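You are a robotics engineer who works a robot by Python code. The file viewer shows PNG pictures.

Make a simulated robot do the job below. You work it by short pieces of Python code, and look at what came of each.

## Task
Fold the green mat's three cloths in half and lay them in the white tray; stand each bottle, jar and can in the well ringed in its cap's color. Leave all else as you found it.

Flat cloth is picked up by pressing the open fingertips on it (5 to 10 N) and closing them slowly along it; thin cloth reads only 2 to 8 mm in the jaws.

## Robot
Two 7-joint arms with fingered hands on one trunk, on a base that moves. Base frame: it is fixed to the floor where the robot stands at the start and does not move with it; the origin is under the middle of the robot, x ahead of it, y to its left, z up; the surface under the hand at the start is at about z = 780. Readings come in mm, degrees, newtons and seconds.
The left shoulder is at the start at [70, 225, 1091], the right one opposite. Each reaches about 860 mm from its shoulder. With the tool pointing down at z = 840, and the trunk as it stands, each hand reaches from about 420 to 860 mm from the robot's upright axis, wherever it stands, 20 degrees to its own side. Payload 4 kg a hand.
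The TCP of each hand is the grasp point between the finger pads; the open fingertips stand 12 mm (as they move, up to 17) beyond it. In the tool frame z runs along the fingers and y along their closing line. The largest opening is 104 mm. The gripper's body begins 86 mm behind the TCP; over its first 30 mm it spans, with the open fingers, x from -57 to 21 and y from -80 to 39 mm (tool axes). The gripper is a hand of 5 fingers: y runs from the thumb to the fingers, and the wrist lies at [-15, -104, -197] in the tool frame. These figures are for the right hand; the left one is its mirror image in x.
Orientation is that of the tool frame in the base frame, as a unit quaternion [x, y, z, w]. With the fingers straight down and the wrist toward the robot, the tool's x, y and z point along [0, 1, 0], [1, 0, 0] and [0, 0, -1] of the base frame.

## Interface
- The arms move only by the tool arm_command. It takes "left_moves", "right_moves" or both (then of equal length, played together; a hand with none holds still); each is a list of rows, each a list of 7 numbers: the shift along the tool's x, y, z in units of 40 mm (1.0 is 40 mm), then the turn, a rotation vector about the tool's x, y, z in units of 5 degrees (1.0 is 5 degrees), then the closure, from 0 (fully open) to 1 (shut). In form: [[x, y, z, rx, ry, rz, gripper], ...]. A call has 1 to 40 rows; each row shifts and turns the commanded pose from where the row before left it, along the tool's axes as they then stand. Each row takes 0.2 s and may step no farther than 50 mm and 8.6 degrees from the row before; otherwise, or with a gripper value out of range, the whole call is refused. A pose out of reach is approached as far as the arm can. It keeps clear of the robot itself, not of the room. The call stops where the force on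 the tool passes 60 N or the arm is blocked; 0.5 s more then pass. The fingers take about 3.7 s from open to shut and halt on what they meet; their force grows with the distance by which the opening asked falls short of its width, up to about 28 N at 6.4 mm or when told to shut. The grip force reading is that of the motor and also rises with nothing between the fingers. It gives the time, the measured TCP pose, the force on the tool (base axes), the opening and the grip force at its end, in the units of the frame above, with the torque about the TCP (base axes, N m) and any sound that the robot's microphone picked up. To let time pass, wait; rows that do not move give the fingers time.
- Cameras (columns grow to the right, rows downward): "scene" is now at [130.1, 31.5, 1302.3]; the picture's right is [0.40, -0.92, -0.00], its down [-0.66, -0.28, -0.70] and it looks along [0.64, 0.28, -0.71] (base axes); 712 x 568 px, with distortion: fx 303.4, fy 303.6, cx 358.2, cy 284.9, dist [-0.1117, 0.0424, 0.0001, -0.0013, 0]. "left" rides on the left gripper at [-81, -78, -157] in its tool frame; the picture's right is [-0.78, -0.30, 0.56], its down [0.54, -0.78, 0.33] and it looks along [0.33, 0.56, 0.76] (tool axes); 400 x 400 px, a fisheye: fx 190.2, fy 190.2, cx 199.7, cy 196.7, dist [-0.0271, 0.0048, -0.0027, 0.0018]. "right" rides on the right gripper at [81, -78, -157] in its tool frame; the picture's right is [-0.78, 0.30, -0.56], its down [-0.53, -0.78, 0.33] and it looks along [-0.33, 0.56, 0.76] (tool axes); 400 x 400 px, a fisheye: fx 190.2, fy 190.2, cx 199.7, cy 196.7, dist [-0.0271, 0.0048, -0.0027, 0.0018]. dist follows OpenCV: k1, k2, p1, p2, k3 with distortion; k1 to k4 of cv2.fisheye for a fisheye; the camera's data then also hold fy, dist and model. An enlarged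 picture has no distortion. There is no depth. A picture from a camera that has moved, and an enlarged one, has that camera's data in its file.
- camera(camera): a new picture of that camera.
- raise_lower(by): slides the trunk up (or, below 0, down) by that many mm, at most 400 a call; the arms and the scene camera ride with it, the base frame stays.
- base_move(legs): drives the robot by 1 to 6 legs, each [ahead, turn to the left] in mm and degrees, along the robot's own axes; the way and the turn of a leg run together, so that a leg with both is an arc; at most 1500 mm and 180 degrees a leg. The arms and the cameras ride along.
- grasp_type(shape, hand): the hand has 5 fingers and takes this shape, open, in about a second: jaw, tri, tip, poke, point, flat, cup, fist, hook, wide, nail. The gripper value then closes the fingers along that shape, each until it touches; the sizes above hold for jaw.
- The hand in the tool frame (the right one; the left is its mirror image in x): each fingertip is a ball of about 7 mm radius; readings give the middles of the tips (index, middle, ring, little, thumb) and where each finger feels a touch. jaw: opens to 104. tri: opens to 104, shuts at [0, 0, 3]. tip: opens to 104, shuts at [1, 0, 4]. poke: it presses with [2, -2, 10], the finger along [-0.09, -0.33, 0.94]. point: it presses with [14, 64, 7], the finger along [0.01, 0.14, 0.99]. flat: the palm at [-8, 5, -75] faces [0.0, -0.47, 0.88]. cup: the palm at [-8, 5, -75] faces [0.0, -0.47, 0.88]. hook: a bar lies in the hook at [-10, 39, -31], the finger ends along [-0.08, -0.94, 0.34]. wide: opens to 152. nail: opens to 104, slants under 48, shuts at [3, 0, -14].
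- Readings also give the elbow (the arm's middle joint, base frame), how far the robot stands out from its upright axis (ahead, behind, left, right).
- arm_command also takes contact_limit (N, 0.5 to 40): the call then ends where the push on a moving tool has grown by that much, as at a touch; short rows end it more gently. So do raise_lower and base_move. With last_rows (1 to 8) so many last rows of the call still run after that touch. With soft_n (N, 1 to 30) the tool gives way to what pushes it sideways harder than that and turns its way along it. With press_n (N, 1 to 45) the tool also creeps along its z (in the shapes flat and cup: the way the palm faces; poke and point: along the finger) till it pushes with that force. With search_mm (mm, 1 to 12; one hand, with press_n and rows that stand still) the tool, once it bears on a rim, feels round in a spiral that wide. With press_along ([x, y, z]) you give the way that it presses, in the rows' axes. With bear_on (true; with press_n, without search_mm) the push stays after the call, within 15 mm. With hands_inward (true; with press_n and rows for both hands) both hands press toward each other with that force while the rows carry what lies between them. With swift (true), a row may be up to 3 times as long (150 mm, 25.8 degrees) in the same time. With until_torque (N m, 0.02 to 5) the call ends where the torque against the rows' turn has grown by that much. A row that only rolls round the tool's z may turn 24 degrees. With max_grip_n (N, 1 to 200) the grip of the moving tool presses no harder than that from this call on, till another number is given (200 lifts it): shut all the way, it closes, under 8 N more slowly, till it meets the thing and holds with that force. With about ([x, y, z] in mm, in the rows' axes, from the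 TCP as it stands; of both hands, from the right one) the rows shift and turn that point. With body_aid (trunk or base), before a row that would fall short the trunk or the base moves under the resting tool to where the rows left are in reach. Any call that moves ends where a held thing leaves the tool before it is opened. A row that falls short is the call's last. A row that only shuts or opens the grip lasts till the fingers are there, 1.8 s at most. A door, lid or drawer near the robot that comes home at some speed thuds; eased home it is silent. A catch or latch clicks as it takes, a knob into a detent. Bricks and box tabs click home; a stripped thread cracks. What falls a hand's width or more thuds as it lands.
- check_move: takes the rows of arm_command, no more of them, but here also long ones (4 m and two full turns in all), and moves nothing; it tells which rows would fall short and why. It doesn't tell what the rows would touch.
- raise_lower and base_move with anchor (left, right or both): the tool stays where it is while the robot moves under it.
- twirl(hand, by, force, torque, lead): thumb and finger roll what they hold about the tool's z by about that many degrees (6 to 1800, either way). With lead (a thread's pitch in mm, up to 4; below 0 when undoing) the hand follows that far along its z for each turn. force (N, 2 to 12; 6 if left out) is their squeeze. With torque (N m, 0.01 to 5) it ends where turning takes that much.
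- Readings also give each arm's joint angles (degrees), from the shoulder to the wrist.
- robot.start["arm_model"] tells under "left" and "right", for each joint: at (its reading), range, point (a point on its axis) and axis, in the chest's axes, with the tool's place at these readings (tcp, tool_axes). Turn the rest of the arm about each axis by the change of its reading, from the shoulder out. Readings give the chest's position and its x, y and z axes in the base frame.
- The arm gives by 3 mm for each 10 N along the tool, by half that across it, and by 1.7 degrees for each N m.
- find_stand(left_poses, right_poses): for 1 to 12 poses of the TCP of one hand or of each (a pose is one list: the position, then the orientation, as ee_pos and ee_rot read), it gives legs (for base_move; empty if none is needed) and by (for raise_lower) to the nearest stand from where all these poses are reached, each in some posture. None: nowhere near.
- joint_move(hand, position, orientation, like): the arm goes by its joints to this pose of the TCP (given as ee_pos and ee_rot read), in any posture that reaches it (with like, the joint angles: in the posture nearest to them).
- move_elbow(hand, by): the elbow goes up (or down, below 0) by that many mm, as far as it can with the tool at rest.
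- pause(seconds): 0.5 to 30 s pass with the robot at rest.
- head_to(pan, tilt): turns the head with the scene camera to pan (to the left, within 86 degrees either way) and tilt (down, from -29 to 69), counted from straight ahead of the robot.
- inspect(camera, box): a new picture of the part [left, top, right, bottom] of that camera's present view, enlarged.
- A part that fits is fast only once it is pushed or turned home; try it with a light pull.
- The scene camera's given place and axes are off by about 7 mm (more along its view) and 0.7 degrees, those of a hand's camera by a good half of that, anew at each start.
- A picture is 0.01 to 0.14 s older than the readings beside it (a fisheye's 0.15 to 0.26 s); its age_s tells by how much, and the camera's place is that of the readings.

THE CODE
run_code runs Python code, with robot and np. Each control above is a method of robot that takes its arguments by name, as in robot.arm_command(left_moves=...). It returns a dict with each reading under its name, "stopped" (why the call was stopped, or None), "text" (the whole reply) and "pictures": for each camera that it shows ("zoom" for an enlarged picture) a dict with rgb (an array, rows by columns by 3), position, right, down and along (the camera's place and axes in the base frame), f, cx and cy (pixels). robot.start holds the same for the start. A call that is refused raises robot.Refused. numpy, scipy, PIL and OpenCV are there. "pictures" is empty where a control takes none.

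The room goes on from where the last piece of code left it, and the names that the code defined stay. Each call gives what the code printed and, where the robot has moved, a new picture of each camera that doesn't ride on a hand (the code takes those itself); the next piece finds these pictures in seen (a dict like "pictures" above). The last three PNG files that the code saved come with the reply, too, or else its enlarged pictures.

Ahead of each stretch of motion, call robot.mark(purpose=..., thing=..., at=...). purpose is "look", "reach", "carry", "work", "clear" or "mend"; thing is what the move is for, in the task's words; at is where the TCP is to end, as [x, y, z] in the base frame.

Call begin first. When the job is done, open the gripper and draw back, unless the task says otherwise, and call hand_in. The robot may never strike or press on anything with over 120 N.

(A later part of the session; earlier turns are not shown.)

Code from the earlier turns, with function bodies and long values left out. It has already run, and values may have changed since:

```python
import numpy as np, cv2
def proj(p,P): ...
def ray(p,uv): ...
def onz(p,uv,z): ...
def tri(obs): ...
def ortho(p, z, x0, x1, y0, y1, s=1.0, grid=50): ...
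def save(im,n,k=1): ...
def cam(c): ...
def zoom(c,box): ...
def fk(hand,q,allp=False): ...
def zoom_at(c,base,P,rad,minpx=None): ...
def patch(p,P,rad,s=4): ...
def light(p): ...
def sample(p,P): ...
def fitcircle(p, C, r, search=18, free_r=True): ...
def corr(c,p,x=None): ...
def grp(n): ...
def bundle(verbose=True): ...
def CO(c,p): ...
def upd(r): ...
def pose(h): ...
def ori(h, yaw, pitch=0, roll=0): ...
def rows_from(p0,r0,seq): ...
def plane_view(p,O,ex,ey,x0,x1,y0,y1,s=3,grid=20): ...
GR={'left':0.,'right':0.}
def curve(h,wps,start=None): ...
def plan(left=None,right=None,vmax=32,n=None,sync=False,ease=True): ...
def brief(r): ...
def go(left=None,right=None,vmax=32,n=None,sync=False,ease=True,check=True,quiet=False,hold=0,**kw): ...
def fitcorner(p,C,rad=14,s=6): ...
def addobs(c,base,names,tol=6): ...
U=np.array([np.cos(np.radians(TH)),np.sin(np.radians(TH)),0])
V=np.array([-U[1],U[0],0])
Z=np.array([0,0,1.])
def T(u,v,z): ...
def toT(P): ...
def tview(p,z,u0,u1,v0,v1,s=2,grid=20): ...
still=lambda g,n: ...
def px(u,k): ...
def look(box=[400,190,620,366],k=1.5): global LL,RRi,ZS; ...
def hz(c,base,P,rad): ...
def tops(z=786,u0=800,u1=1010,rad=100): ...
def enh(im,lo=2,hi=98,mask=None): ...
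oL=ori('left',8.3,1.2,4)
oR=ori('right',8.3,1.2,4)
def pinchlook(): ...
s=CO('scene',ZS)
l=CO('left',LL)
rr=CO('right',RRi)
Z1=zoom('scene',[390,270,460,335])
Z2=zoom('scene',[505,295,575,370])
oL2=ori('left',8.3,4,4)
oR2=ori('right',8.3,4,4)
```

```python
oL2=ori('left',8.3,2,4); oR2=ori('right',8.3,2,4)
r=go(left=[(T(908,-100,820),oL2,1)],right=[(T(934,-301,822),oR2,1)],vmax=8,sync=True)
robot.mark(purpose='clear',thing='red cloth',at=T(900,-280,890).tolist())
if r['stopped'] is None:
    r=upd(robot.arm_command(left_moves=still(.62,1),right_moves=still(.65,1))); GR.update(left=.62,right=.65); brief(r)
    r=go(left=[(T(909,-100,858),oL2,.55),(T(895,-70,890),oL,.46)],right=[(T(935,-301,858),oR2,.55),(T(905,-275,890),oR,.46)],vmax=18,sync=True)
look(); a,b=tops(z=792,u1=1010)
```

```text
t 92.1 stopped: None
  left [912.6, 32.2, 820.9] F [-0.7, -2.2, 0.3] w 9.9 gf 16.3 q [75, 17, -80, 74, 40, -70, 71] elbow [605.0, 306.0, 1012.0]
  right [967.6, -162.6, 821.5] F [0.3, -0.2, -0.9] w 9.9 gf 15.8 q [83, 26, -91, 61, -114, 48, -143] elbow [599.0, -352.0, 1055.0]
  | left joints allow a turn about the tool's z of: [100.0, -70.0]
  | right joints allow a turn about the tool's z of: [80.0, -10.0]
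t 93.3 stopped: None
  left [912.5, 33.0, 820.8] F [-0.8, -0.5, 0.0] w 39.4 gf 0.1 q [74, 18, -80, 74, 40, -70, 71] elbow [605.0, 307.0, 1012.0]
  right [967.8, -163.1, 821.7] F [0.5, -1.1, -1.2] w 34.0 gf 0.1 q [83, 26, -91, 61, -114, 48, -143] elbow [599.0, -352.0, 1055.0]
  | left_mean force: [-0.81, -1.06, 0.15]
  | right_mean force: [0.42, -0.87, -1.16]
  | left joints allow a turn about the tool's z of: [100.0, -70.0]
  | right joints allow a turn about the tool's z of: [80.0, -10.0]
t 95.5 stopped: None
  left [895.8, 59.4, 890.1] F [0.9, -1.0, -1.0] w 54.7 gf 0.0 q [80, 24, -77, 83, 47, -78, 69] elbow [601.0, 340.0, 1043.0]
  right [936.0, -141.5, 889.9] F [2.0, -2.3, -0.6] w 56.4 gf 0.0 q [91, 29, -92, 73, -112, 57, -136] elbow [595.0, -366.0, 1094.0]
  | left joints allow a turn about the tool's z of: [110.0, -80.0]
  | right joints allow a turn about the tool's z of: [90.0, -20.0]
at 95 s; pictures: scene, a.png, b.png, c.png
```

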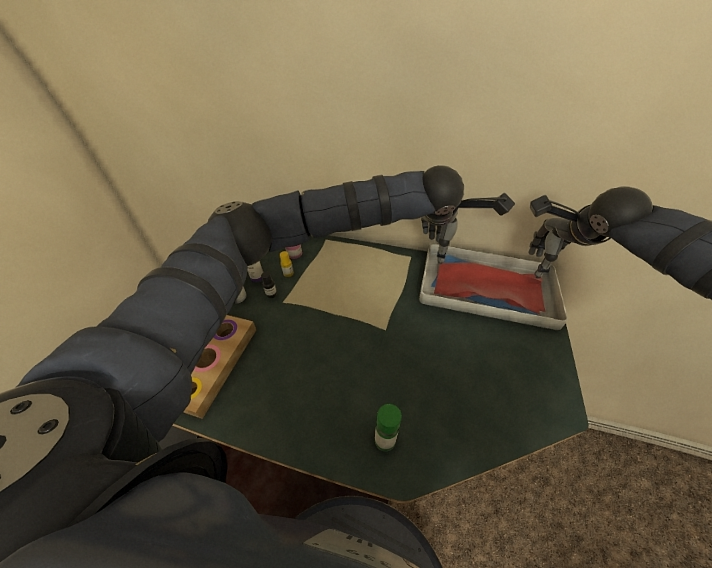

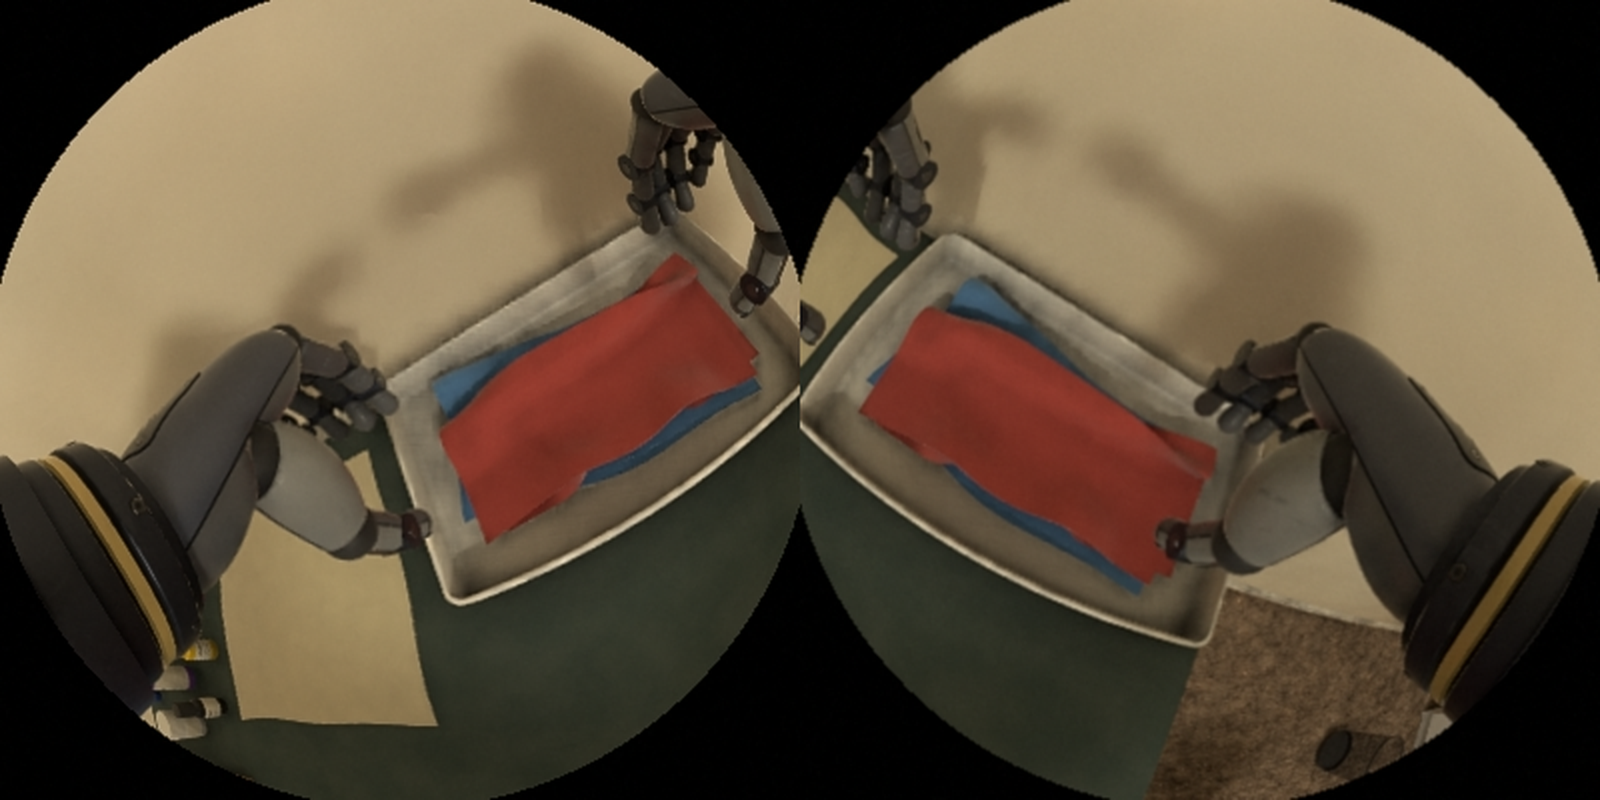

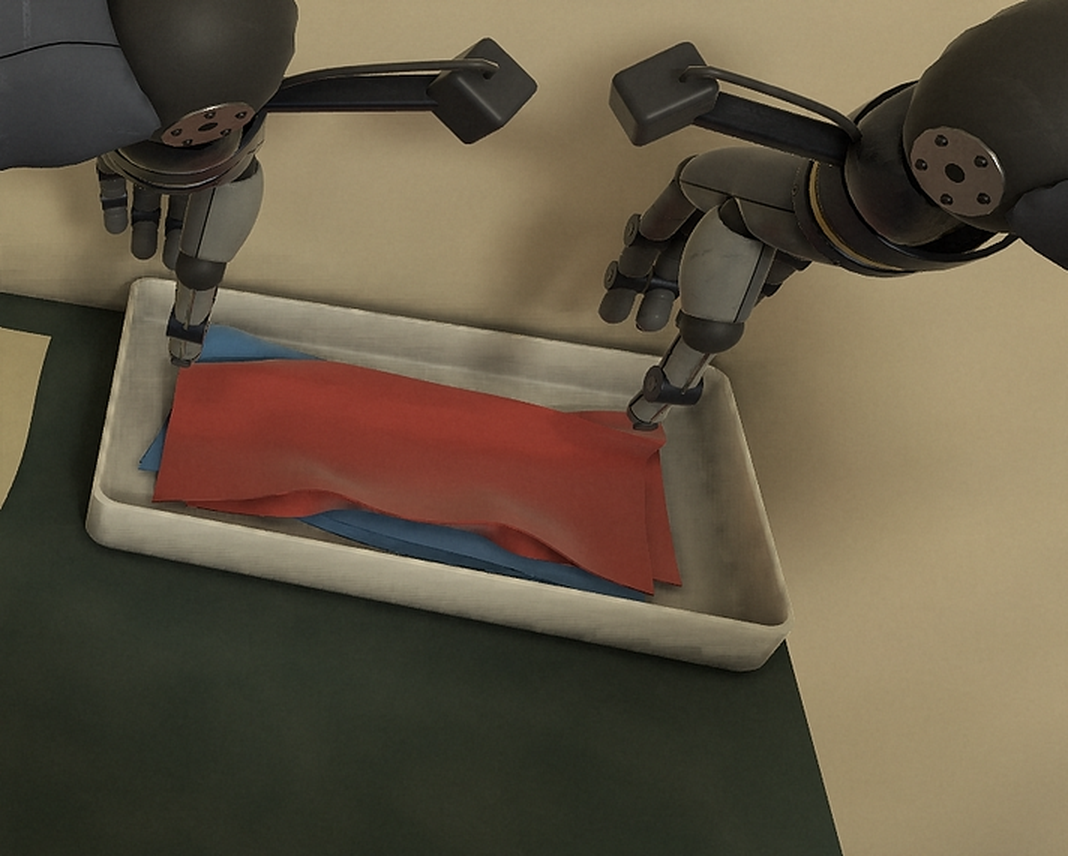

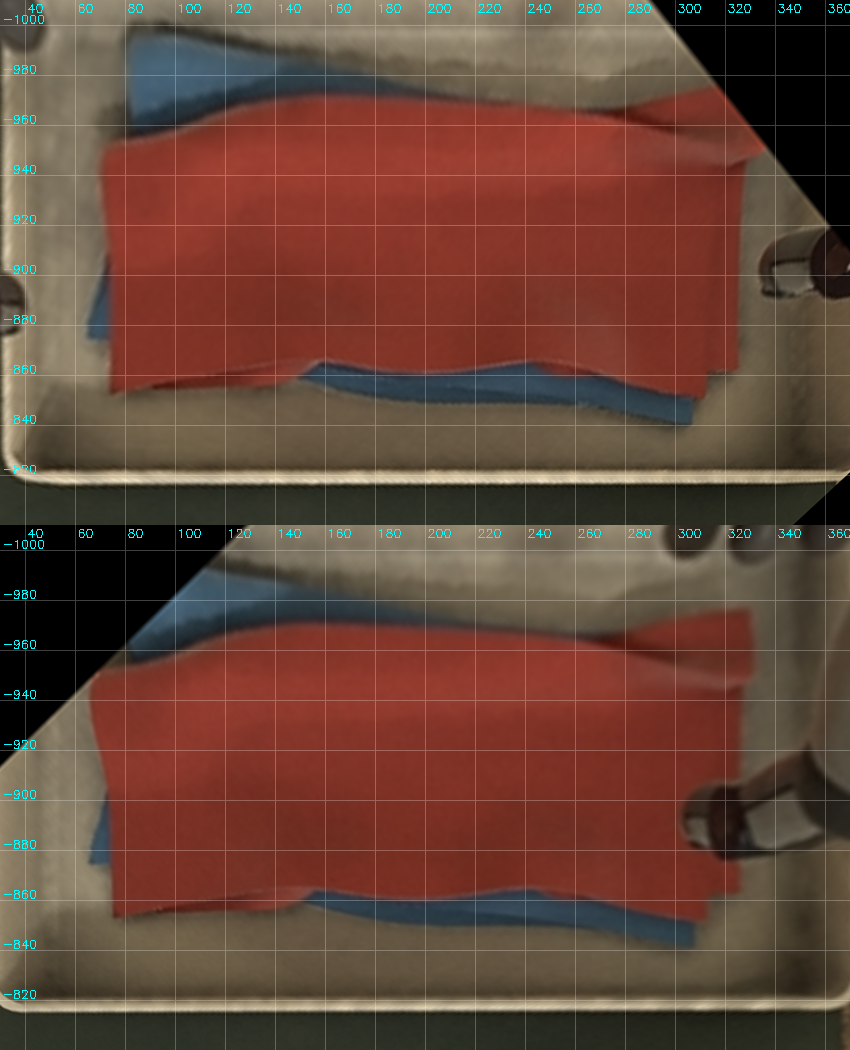

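```python
oL=ori('left',4.2,1.2,4); oR=ori('right',4.2,1.2,4)
robot.mark(purpose='reach',thing='beige cloth',at=T(861,25,793).tolist())
r=go(left=[(T(880,150,888),oL,.365),(T(875,224,862),oL,.365),(T(875,225,835),oL,.365)],right=[(T(872,-52,888),oR,.365),(T(861,24,862),oR,.365),(T(861,25,835),oR,.365)],vmax=30,sync=True)
look([230,190,600,400])
c=zoom_at('right',CO('right',RRi),T(920,-110,800),70); d=zoom_at('left',CO('left',LL),T(920,-150,800),70)
save(np.hstack([c['rgb'],d['rgb']]),'c.png',2)
```

```text
t 99.9 stopped: None
  left [832.8, 348.8, 834.9] F [0.2, 0.4, -0.3] w 63.9 gf 0.0 q [70, 65, -76, 95, 61, -54, 42] elbow [443.0, 517.0, 1043.0]
  right [847.4, 148.3, 833.7] F [0.2, -1.8, 0.8] w 67.0 gf 0.0 q [84, -9, -95, 61, -129, 68, -104] elbow [618.0, -154.0, 1057.0]
  | left joints allow a turn about the tool's z of: [120.0, -160.0]
  | right joints allow a turn about the tool's z of: [30.0, -50.0]
at 100 s; pictures: scene, a.png, b.png, c.png
```

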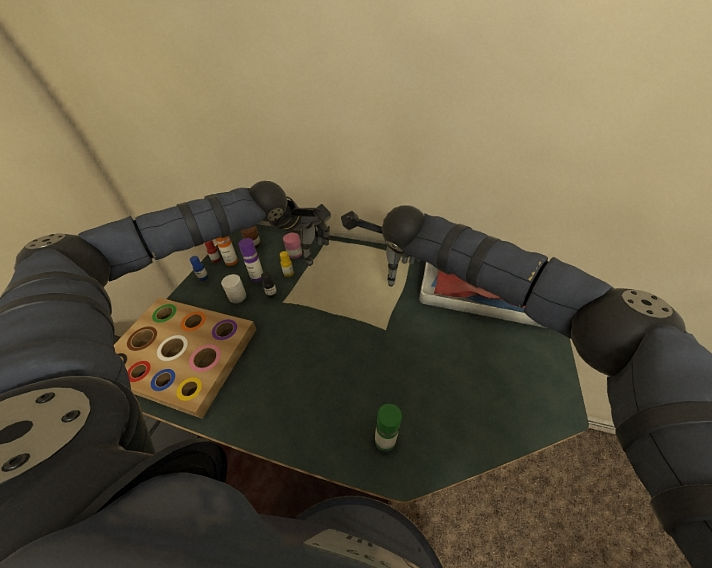

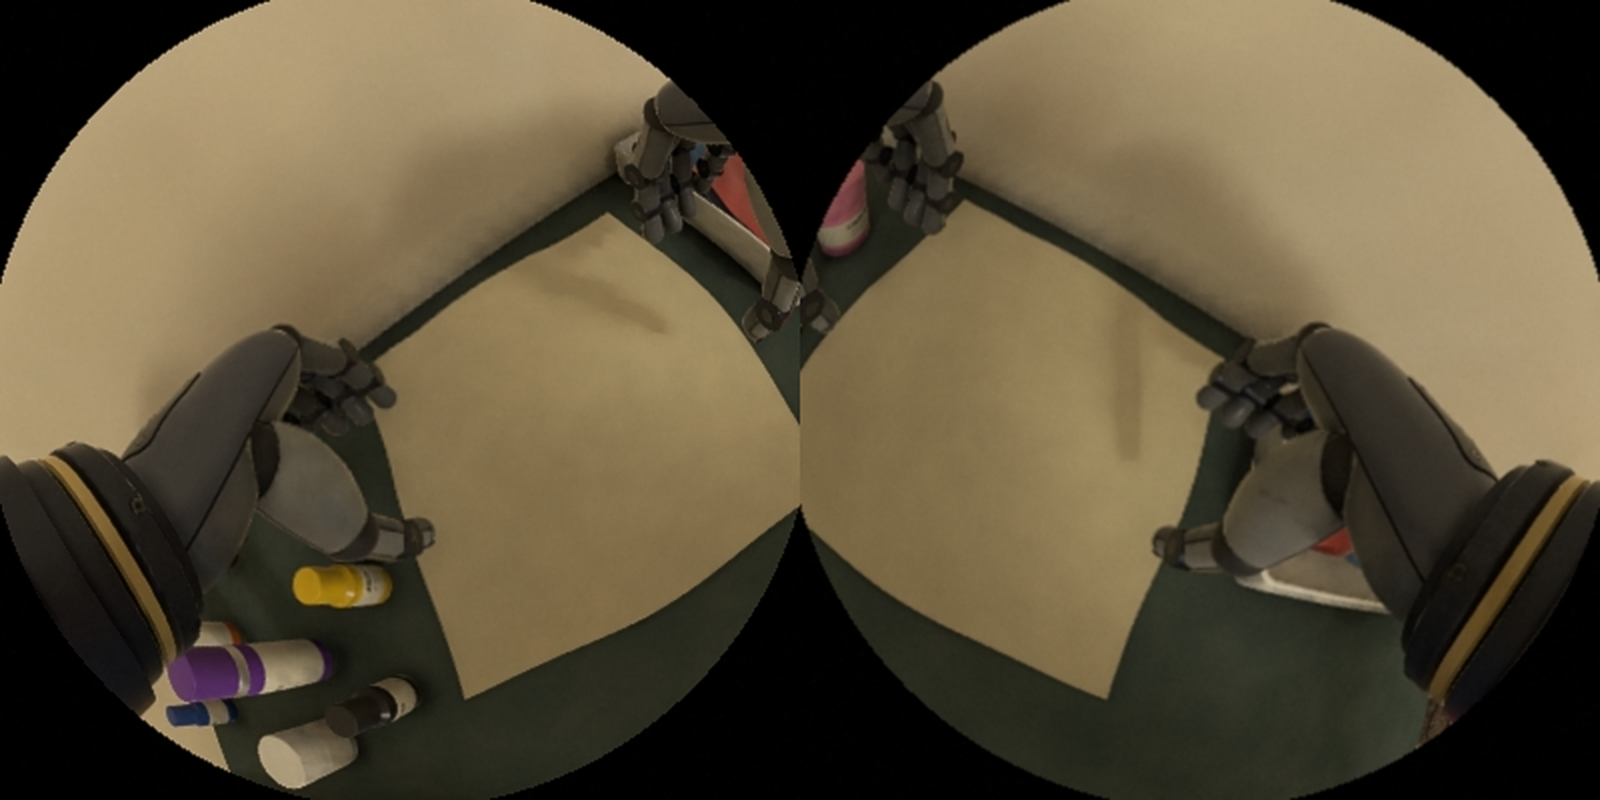

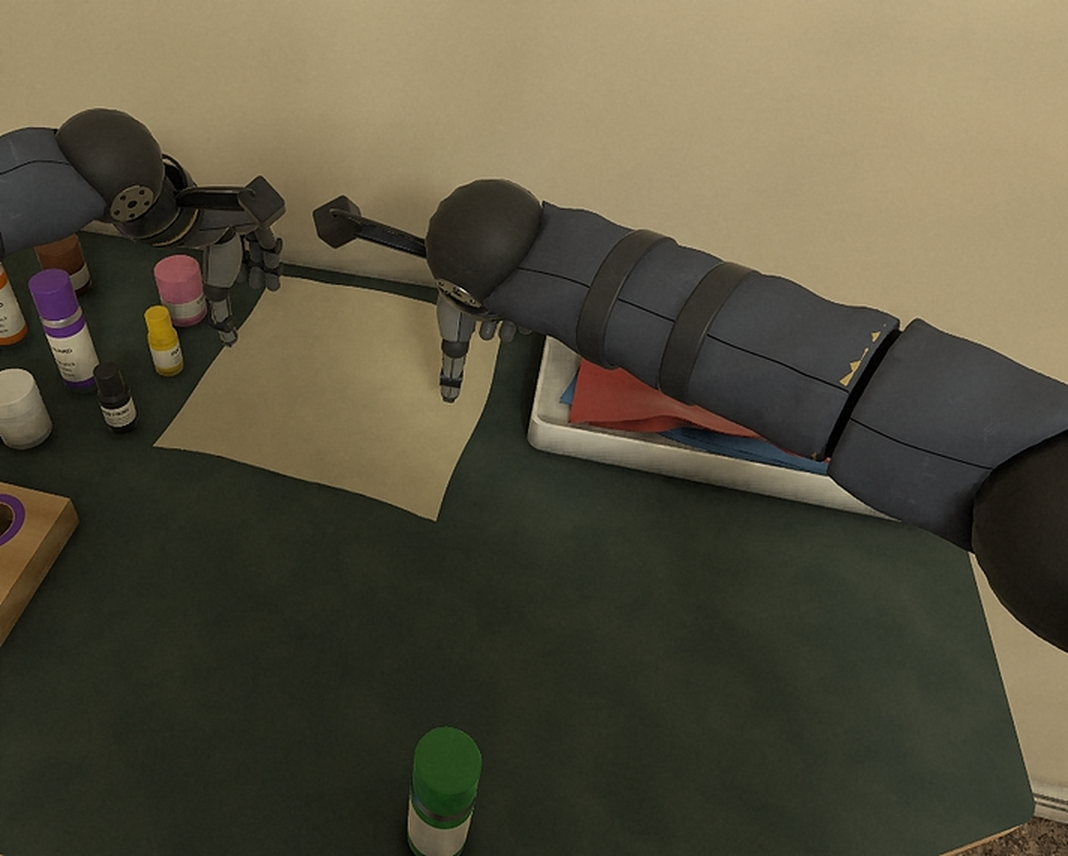

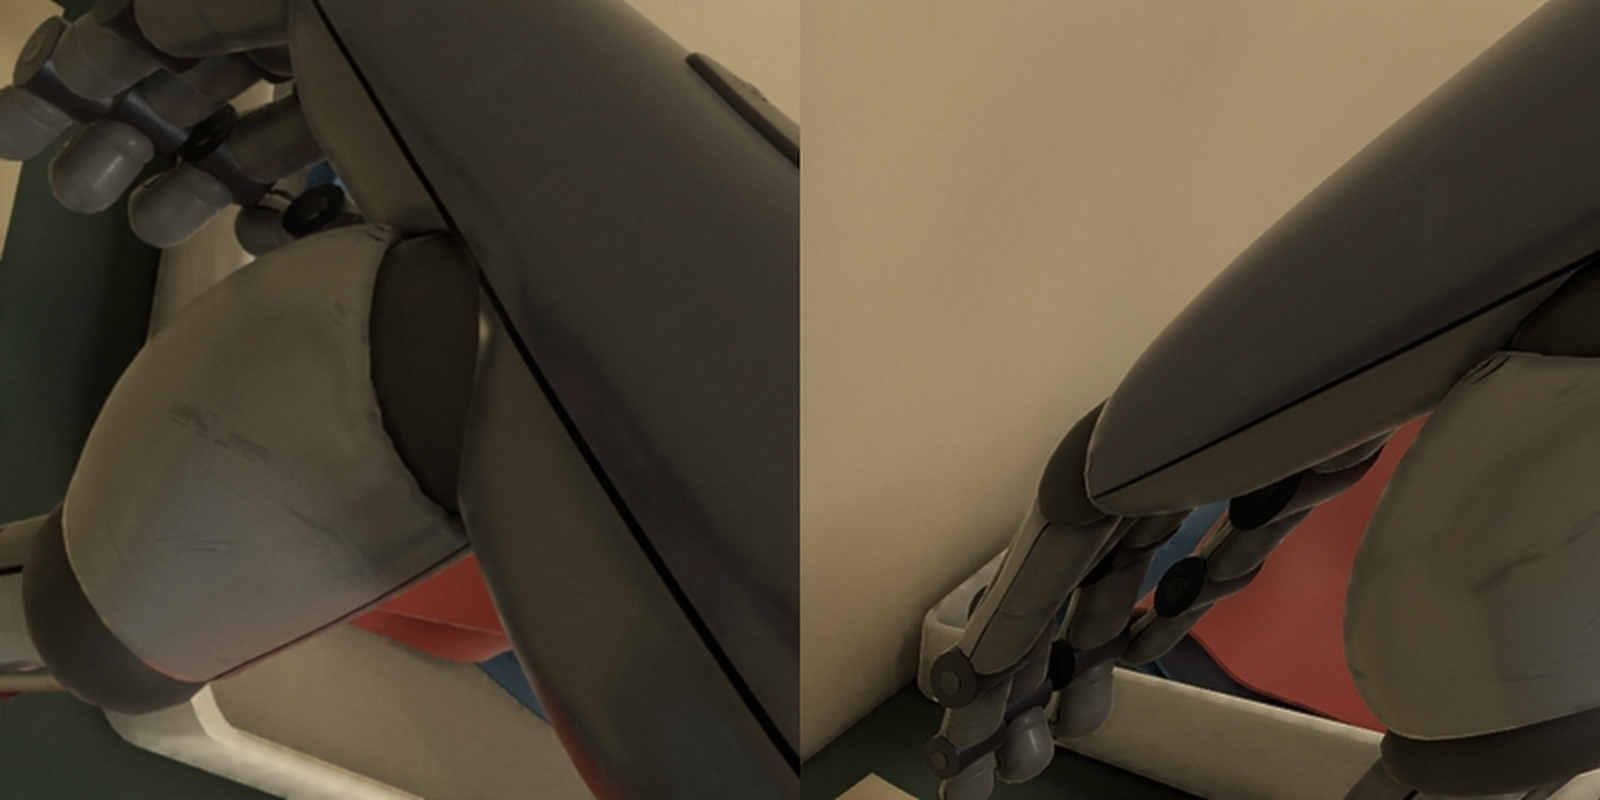

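```python
def onp(p,uv2,z=792): return proj(p,T(uv2[0],uv2[1],z))
dL=CO('left',d)
X,e=tri([(a,onp(a,(951,-70))),(b,onp(b,(950,-67)))]); print('fold left end',toT(X).round(1),e)
X,e=tri([(a,onp(a,(853,-73))),(b,onp(b,(853,-75)))]); print('hem left',toT(X).round(1),e)
X,e=tri([(a,onp(a,(866,-158))),(b,onp(b,(865,-154)))]); print('ripple',toT(X).round(1),e)
X,e=tri([(a,onp(a,(865,-242))),(b,onp(b,(865,-240)))]); print('ripple2',toT(X).round(1),e)
X,e=tri([(a,onp(a,(944,-327))),(b,onp(b,(946,-326)))]); print('pleat right',toT(X).round(1),e)
for u in [(1142-800,605),(1190-800,632),(1250-800,690),(1380-800,730)]:
    rd=ray(dL,px(u,2)); t=(-73-dL['position']@V)/(rd@V); print(u,toT(dL['position']+t*rd).round(1))
im=plane_view(dL,-73*V,-U,-Z,-1000,-840,-850,-770,6); save(np.clip(im*1.5,0,255).astype(np.uint8),'a.png')
```

```text
fold left end [944.5 -73.4 803.8] [0.0, 0.0]
hem left [854.  -71.1 784.7] [0.3, 0.3]
ripple [ 862.7 -157.2  807.4] [0.1, 0.1]
ripple2 [ 863.6 -239.1  799.6] [0.3, 0.3]
pleat right [ 943.3 -324.5  795.5] [1.1, 1.1]
(342, 605) [940.1 -73.  809.1]
(390, 632) [921.8 -73.  803.6]
(450, 690) [897.  -73.  789.8]
(580, 730) [862.1 -73.  787.4]
at 100 s; pictures: a.png
```

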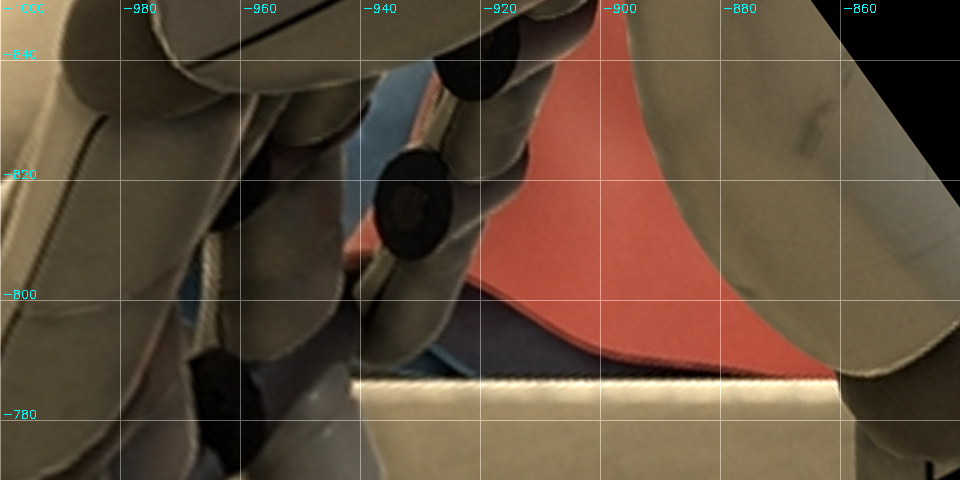

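```python
r=go(left=[(T(875,225,796),oL,.365)],right=[(T(861,25,796),oR,.365)],vmax=13,sync=True,max_grip_n=10)
robot.mark(purpose='work',thing='beige cloth',at=T(861,25,793).tolist())
if r['stopped'] is None:
    rows=still(.365,5)+[[0,0,0,0,0,0,float(g)] for g in np.arange(.40,.66,.035)]
    r=upd(robot.arm_command(left_moves=rows,right_moves=rows,press_n=6.5)); brief(r)
    print(r['left_fingertips'],r['right_fingertips'])
look([270,205,440,340]); save(tview(CO('scene',ZS),781.5,700,1020,-30,290,3),'b.png'); pinchlook()
```

```text
t 101.5 stopped: None
  left [834.2, 348.6, 796.4] F [-0.1, 0.4, 0.5] w 63.9 gf 0.1 q [66, 64, -77, 93, 57, -48, 44] elbow [443.0, 514.0, 1029.0]
  right [848.6, 149.1, 796.2] F [0.9, -0.5, -1.5] w 67.0 gf 0.1 q [81, -10, -97, 58, -132, 65, -103] elbow [614.0, -148.0, 1038.0]
  | left joints allow a turn about the tool's z of: [110.0, -150.0]
  | right joints allow a turn about the tool's z of: [20.0, -50.0]
t 107.2 stopped: None
  left [835.0, 348.2, 792.5] F [1.2, 0.2, 5.9] w 36.7 gf 0.1 q [65, 64, -77, 92, 57, -48, 44] elbow [445.0, 513.0, 1027.0]
  right [849.4, 149.6, 791.8] F [2.5, -3.4, 2.3] w 32.6 gf 3.9 q [80, -10, -98, 57, -132, 64, -102] elbow [613.0, -146.0, 1035.0]
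  | left_mean force: [-1.43, 0.15, 5.72]
  | right_mean force: [1.82, -1.54, 5.66]
  | left joints allow a turn about the tool's z of: [110.0, -150.0]
  | right joints allow a turn about the tool's z of: [20.0, -50.0]
[[-6.3, 24.8, 3.8], [11.4, 24.6, 3.9], [28.2, 25.6, 0.4], [43.5, 28.3, -12.4], [-0.2, -24.6, 2.4]] [[6.8, 21.8, 2.9], [-11.1, 25.5, 2.8], [-27.0, 21.4, 0.0], [-43.2, 22.7, -12.1], [0.7, -13.8, 0.8]]
at 107 s; pictures: scene, a.png, b.png, c.png
```

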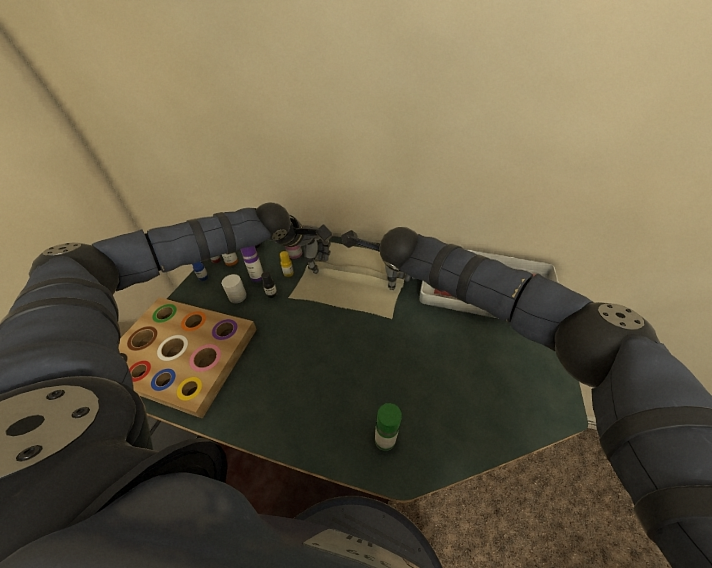

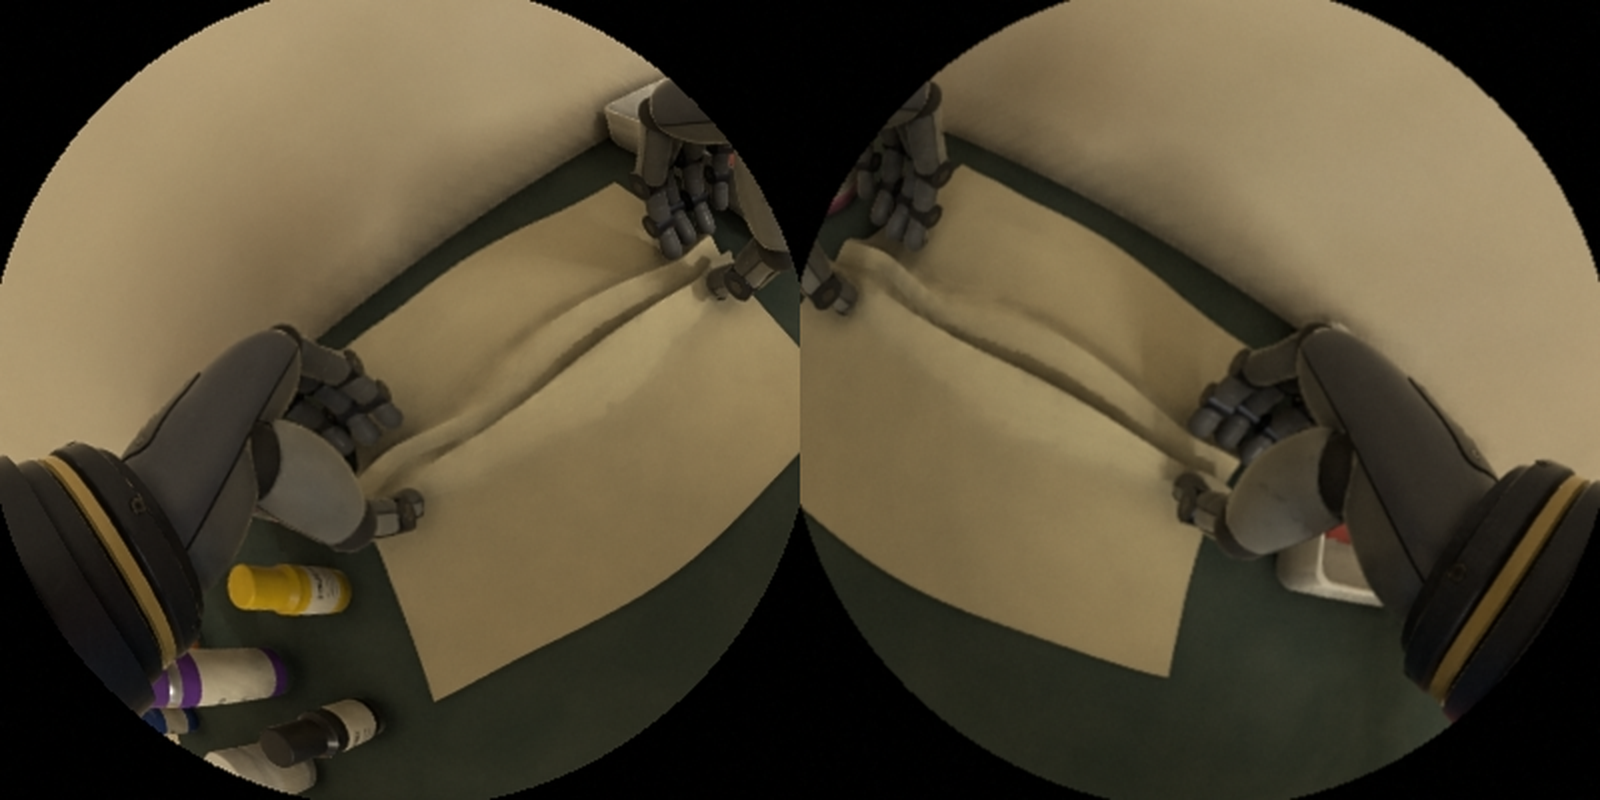

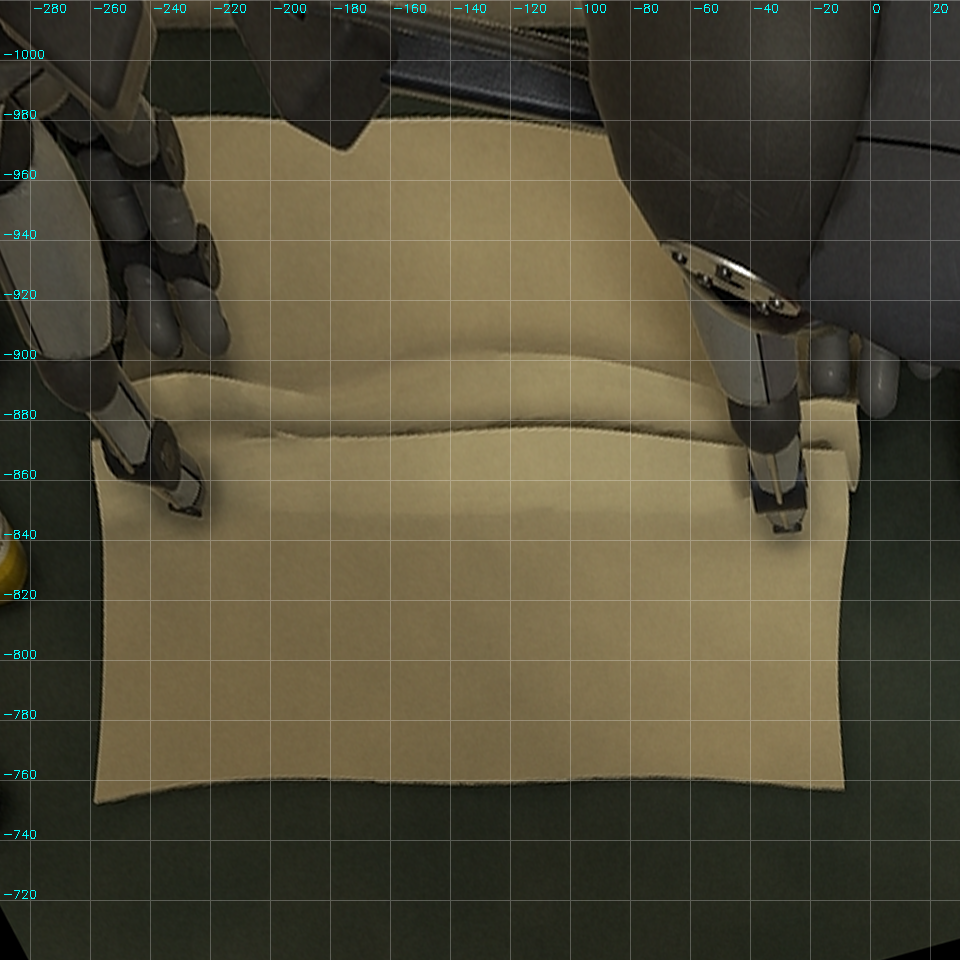

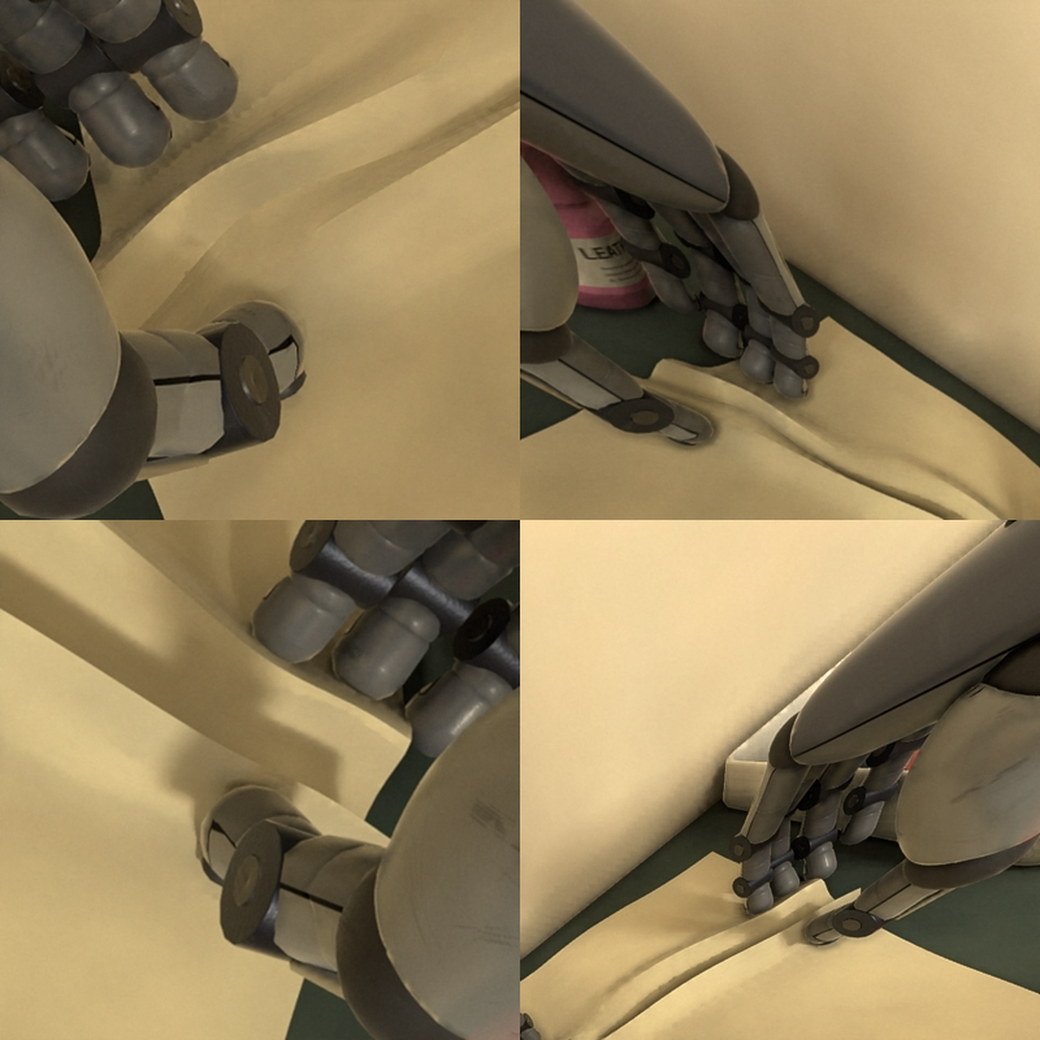

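```python
rows=still(.645,2)+[[0,0,0,0,0,0,float(g)] for g in (.68,.715,.75,.785,.82)]
r=upd(robot.arm_command(left_moves=rows,right_moves=rows,press_n=6)); brief(r)
print(r['left_fingertips'],r['right_fingertips'])
look([270,205,440,340]); save(tview(CO('scene',ZS),781.5,700,1020,-30,290,3),'b.png'); pinchlook()
```

```text
t 110.4 stopped: None
  left [835.3, 348.1, 791.2] F [1.8, -0.5, 5.6] w 19.0 gf 8.5 q [65, 64, -77, 93, 56, -47, 44] elbow [444.0, 513.0, 1026.0]
  right [849.3, 149.9, 791.5] F [2.4, -1.1, 6.3] w 17.7 gf 4.0 q [80, -10, -98, 58, -132, 64, -102] elbow [613.0, -146.0, 1035.0]
  | left_mean force: [1.16, -0.07, 5.74]
  | right_mean force: [3.01, -1.86, 5.95]
  | left joints allow a turn about the tool's z of: [110.0, -150.0]
  | right joints allow a turn about the tool's z of: [20.0, -50.0]
[[-6.7, 12.1, 3.7], [10.8, 18.0, 2.8], [28.6, 13.3, -0.3], [42.6, 15.3, -11.4], [-0.9, -5.1, -0.8]] [[6.5, 13.1, 3.0], [-11.6, 17.0, 3.0], [-28.3, 12.4, -0.7], [-42.0, 15.3, -12.4], [1.1, -6.4, 0.2]]
at 111 s; pictures: scene, a.png, b.png, c.png
```

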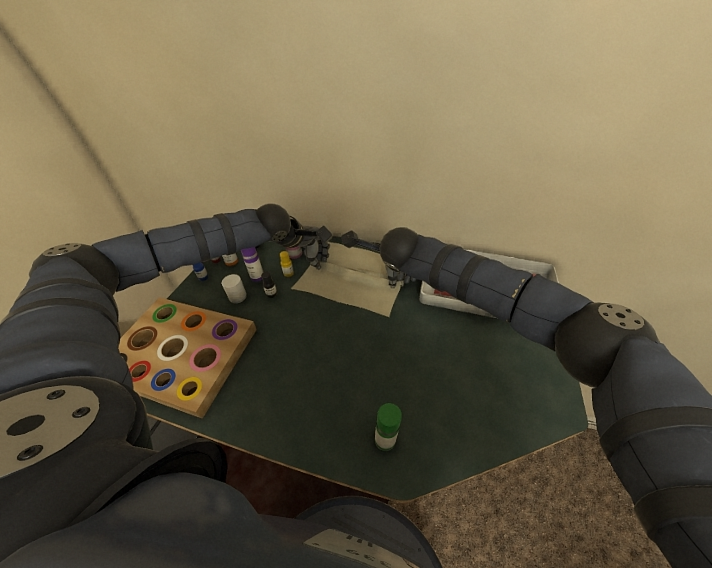

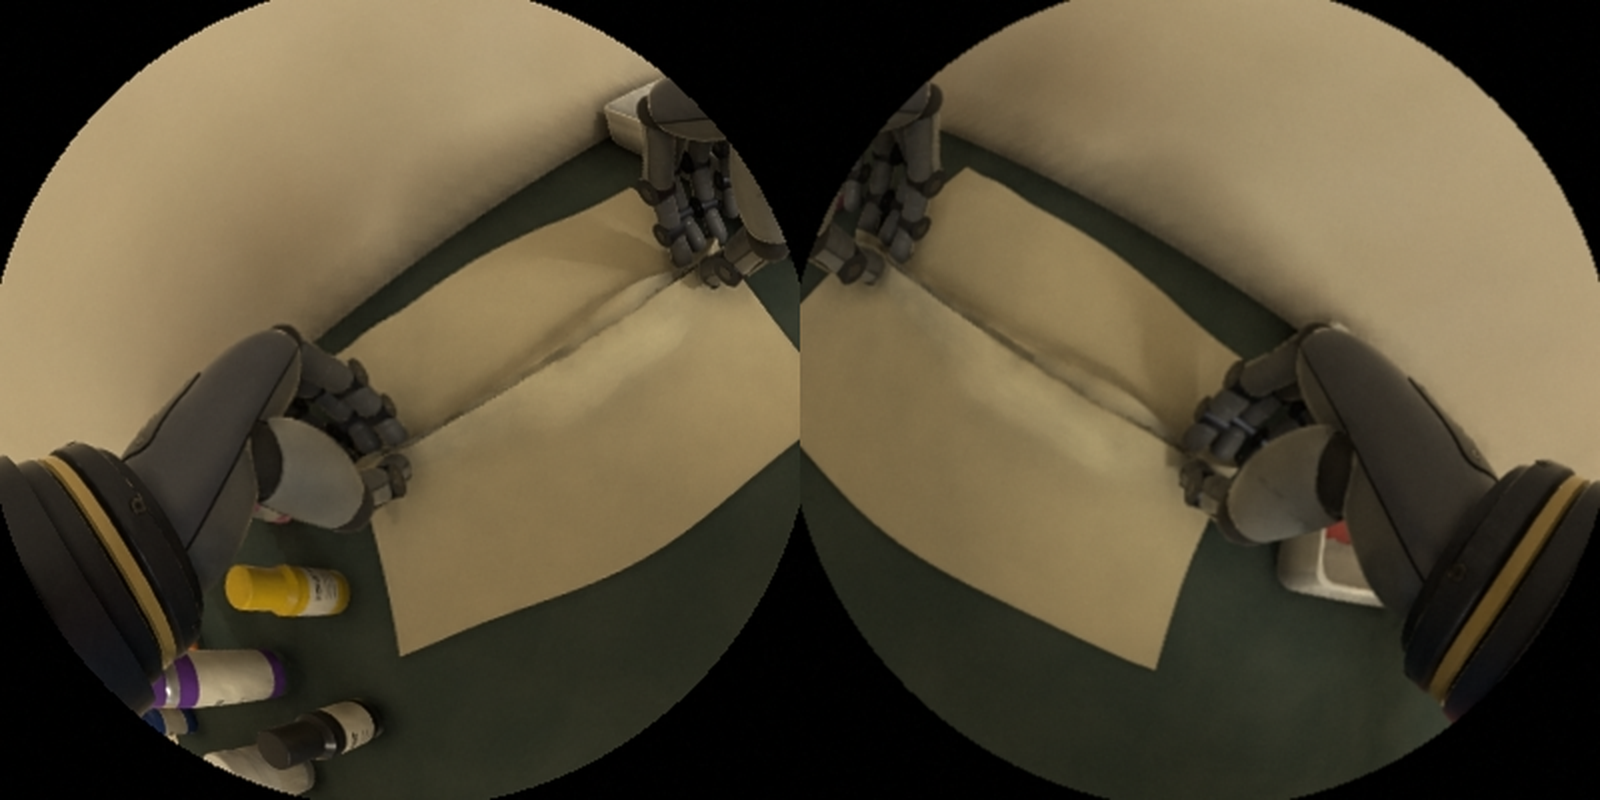

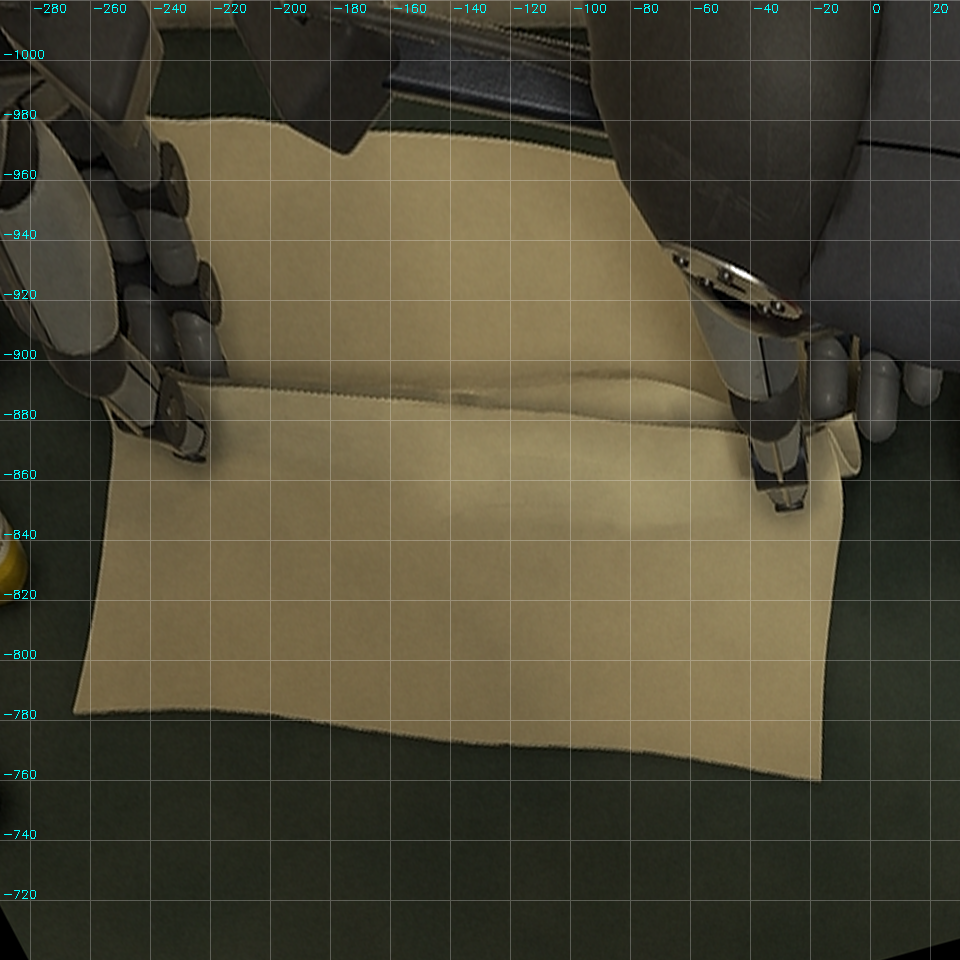

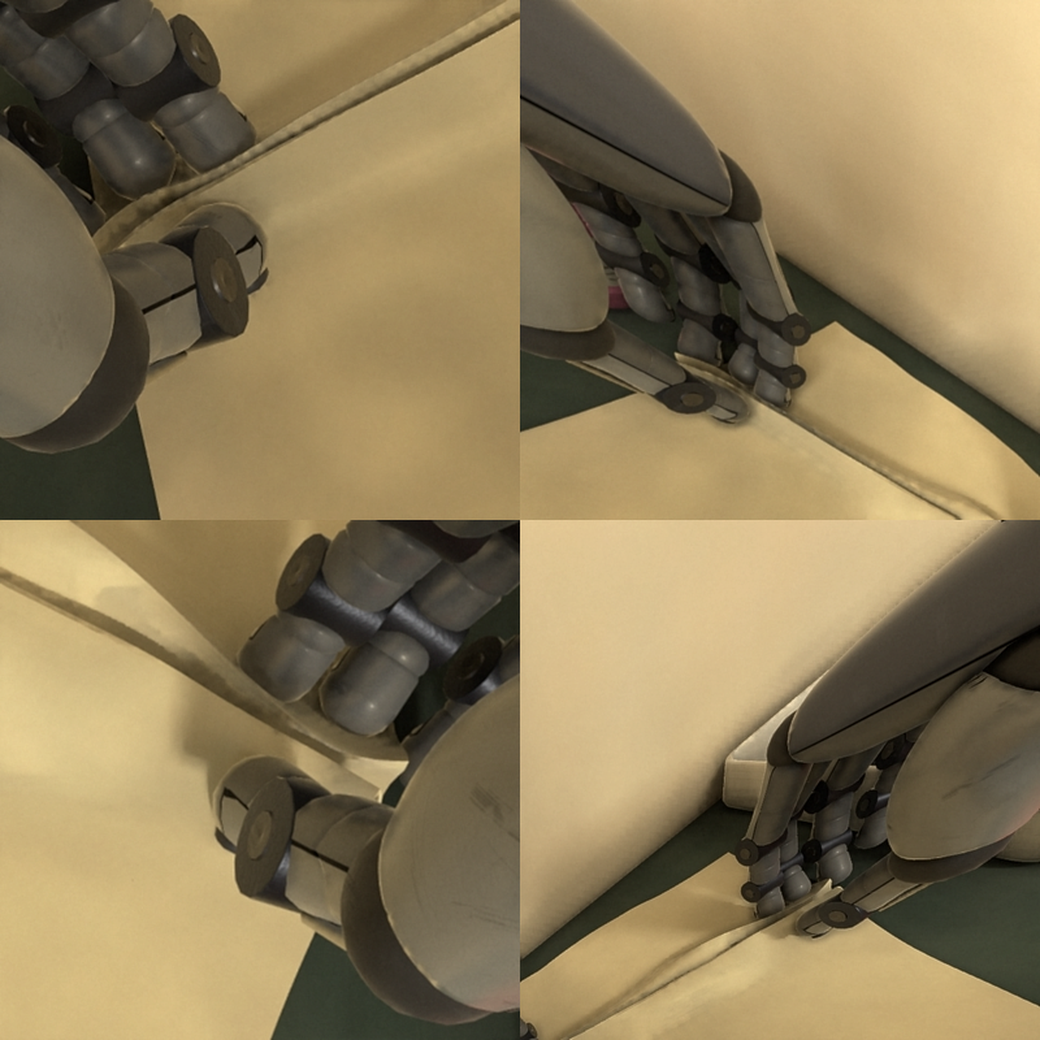

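```python
rows=still(.86,1)+still(1,2)
r=upd(robot.arm_command(left_moves=rows,right_moves=rows,press_n=6,max_grip_n=16)); brief(r); GR.update(left=1.,right=1.)
print(r['left_fingertips'],r['right_fingertips']); pinchlook()
```

```text
t 112.3 stopped: None
  left [835.3, 348.0, 791.2] F [3.0, -0.8, 5.4] w 12.9 gf 15.4 q [65, 64, -77, 93, 56, -47, 44] elbow [444.0, 514.0, 1026.0]
  right [849.6, 149.7, 791.9] F [2.2, -2.2, 6.3] w 10.2 gf 15.6 q [80, -10, -98, 57, -132, 64, -102] elbow [613.0, -146.0, 1035.0]
  | left_mean force: [2.84, -0.91, 5.25]
  | right_mean force: [2.12, -1.66, 5.8]
  | left joints allow a turn about the tool's z of: [110.0, -150.0]
  | right joints allow a turn about the tool's z of: [20.0, -50.0]
[[-6.7, 12.1, 3.7], [11.5, 16.3, 2.7], [28.0, 11.0, 0.0], [42.2, 13.4, -11.7], [-0.8, -1.9, 0.5]] [[5.7, 11.5, 2.5], [-11.0, 13.6, 2.9], [-28.6, 9.9, -0.4], [-42.6, 10.4, -12.9], [0.8, -4.6, -0.2]]
at 112 s; pictures: scene, c.png
```

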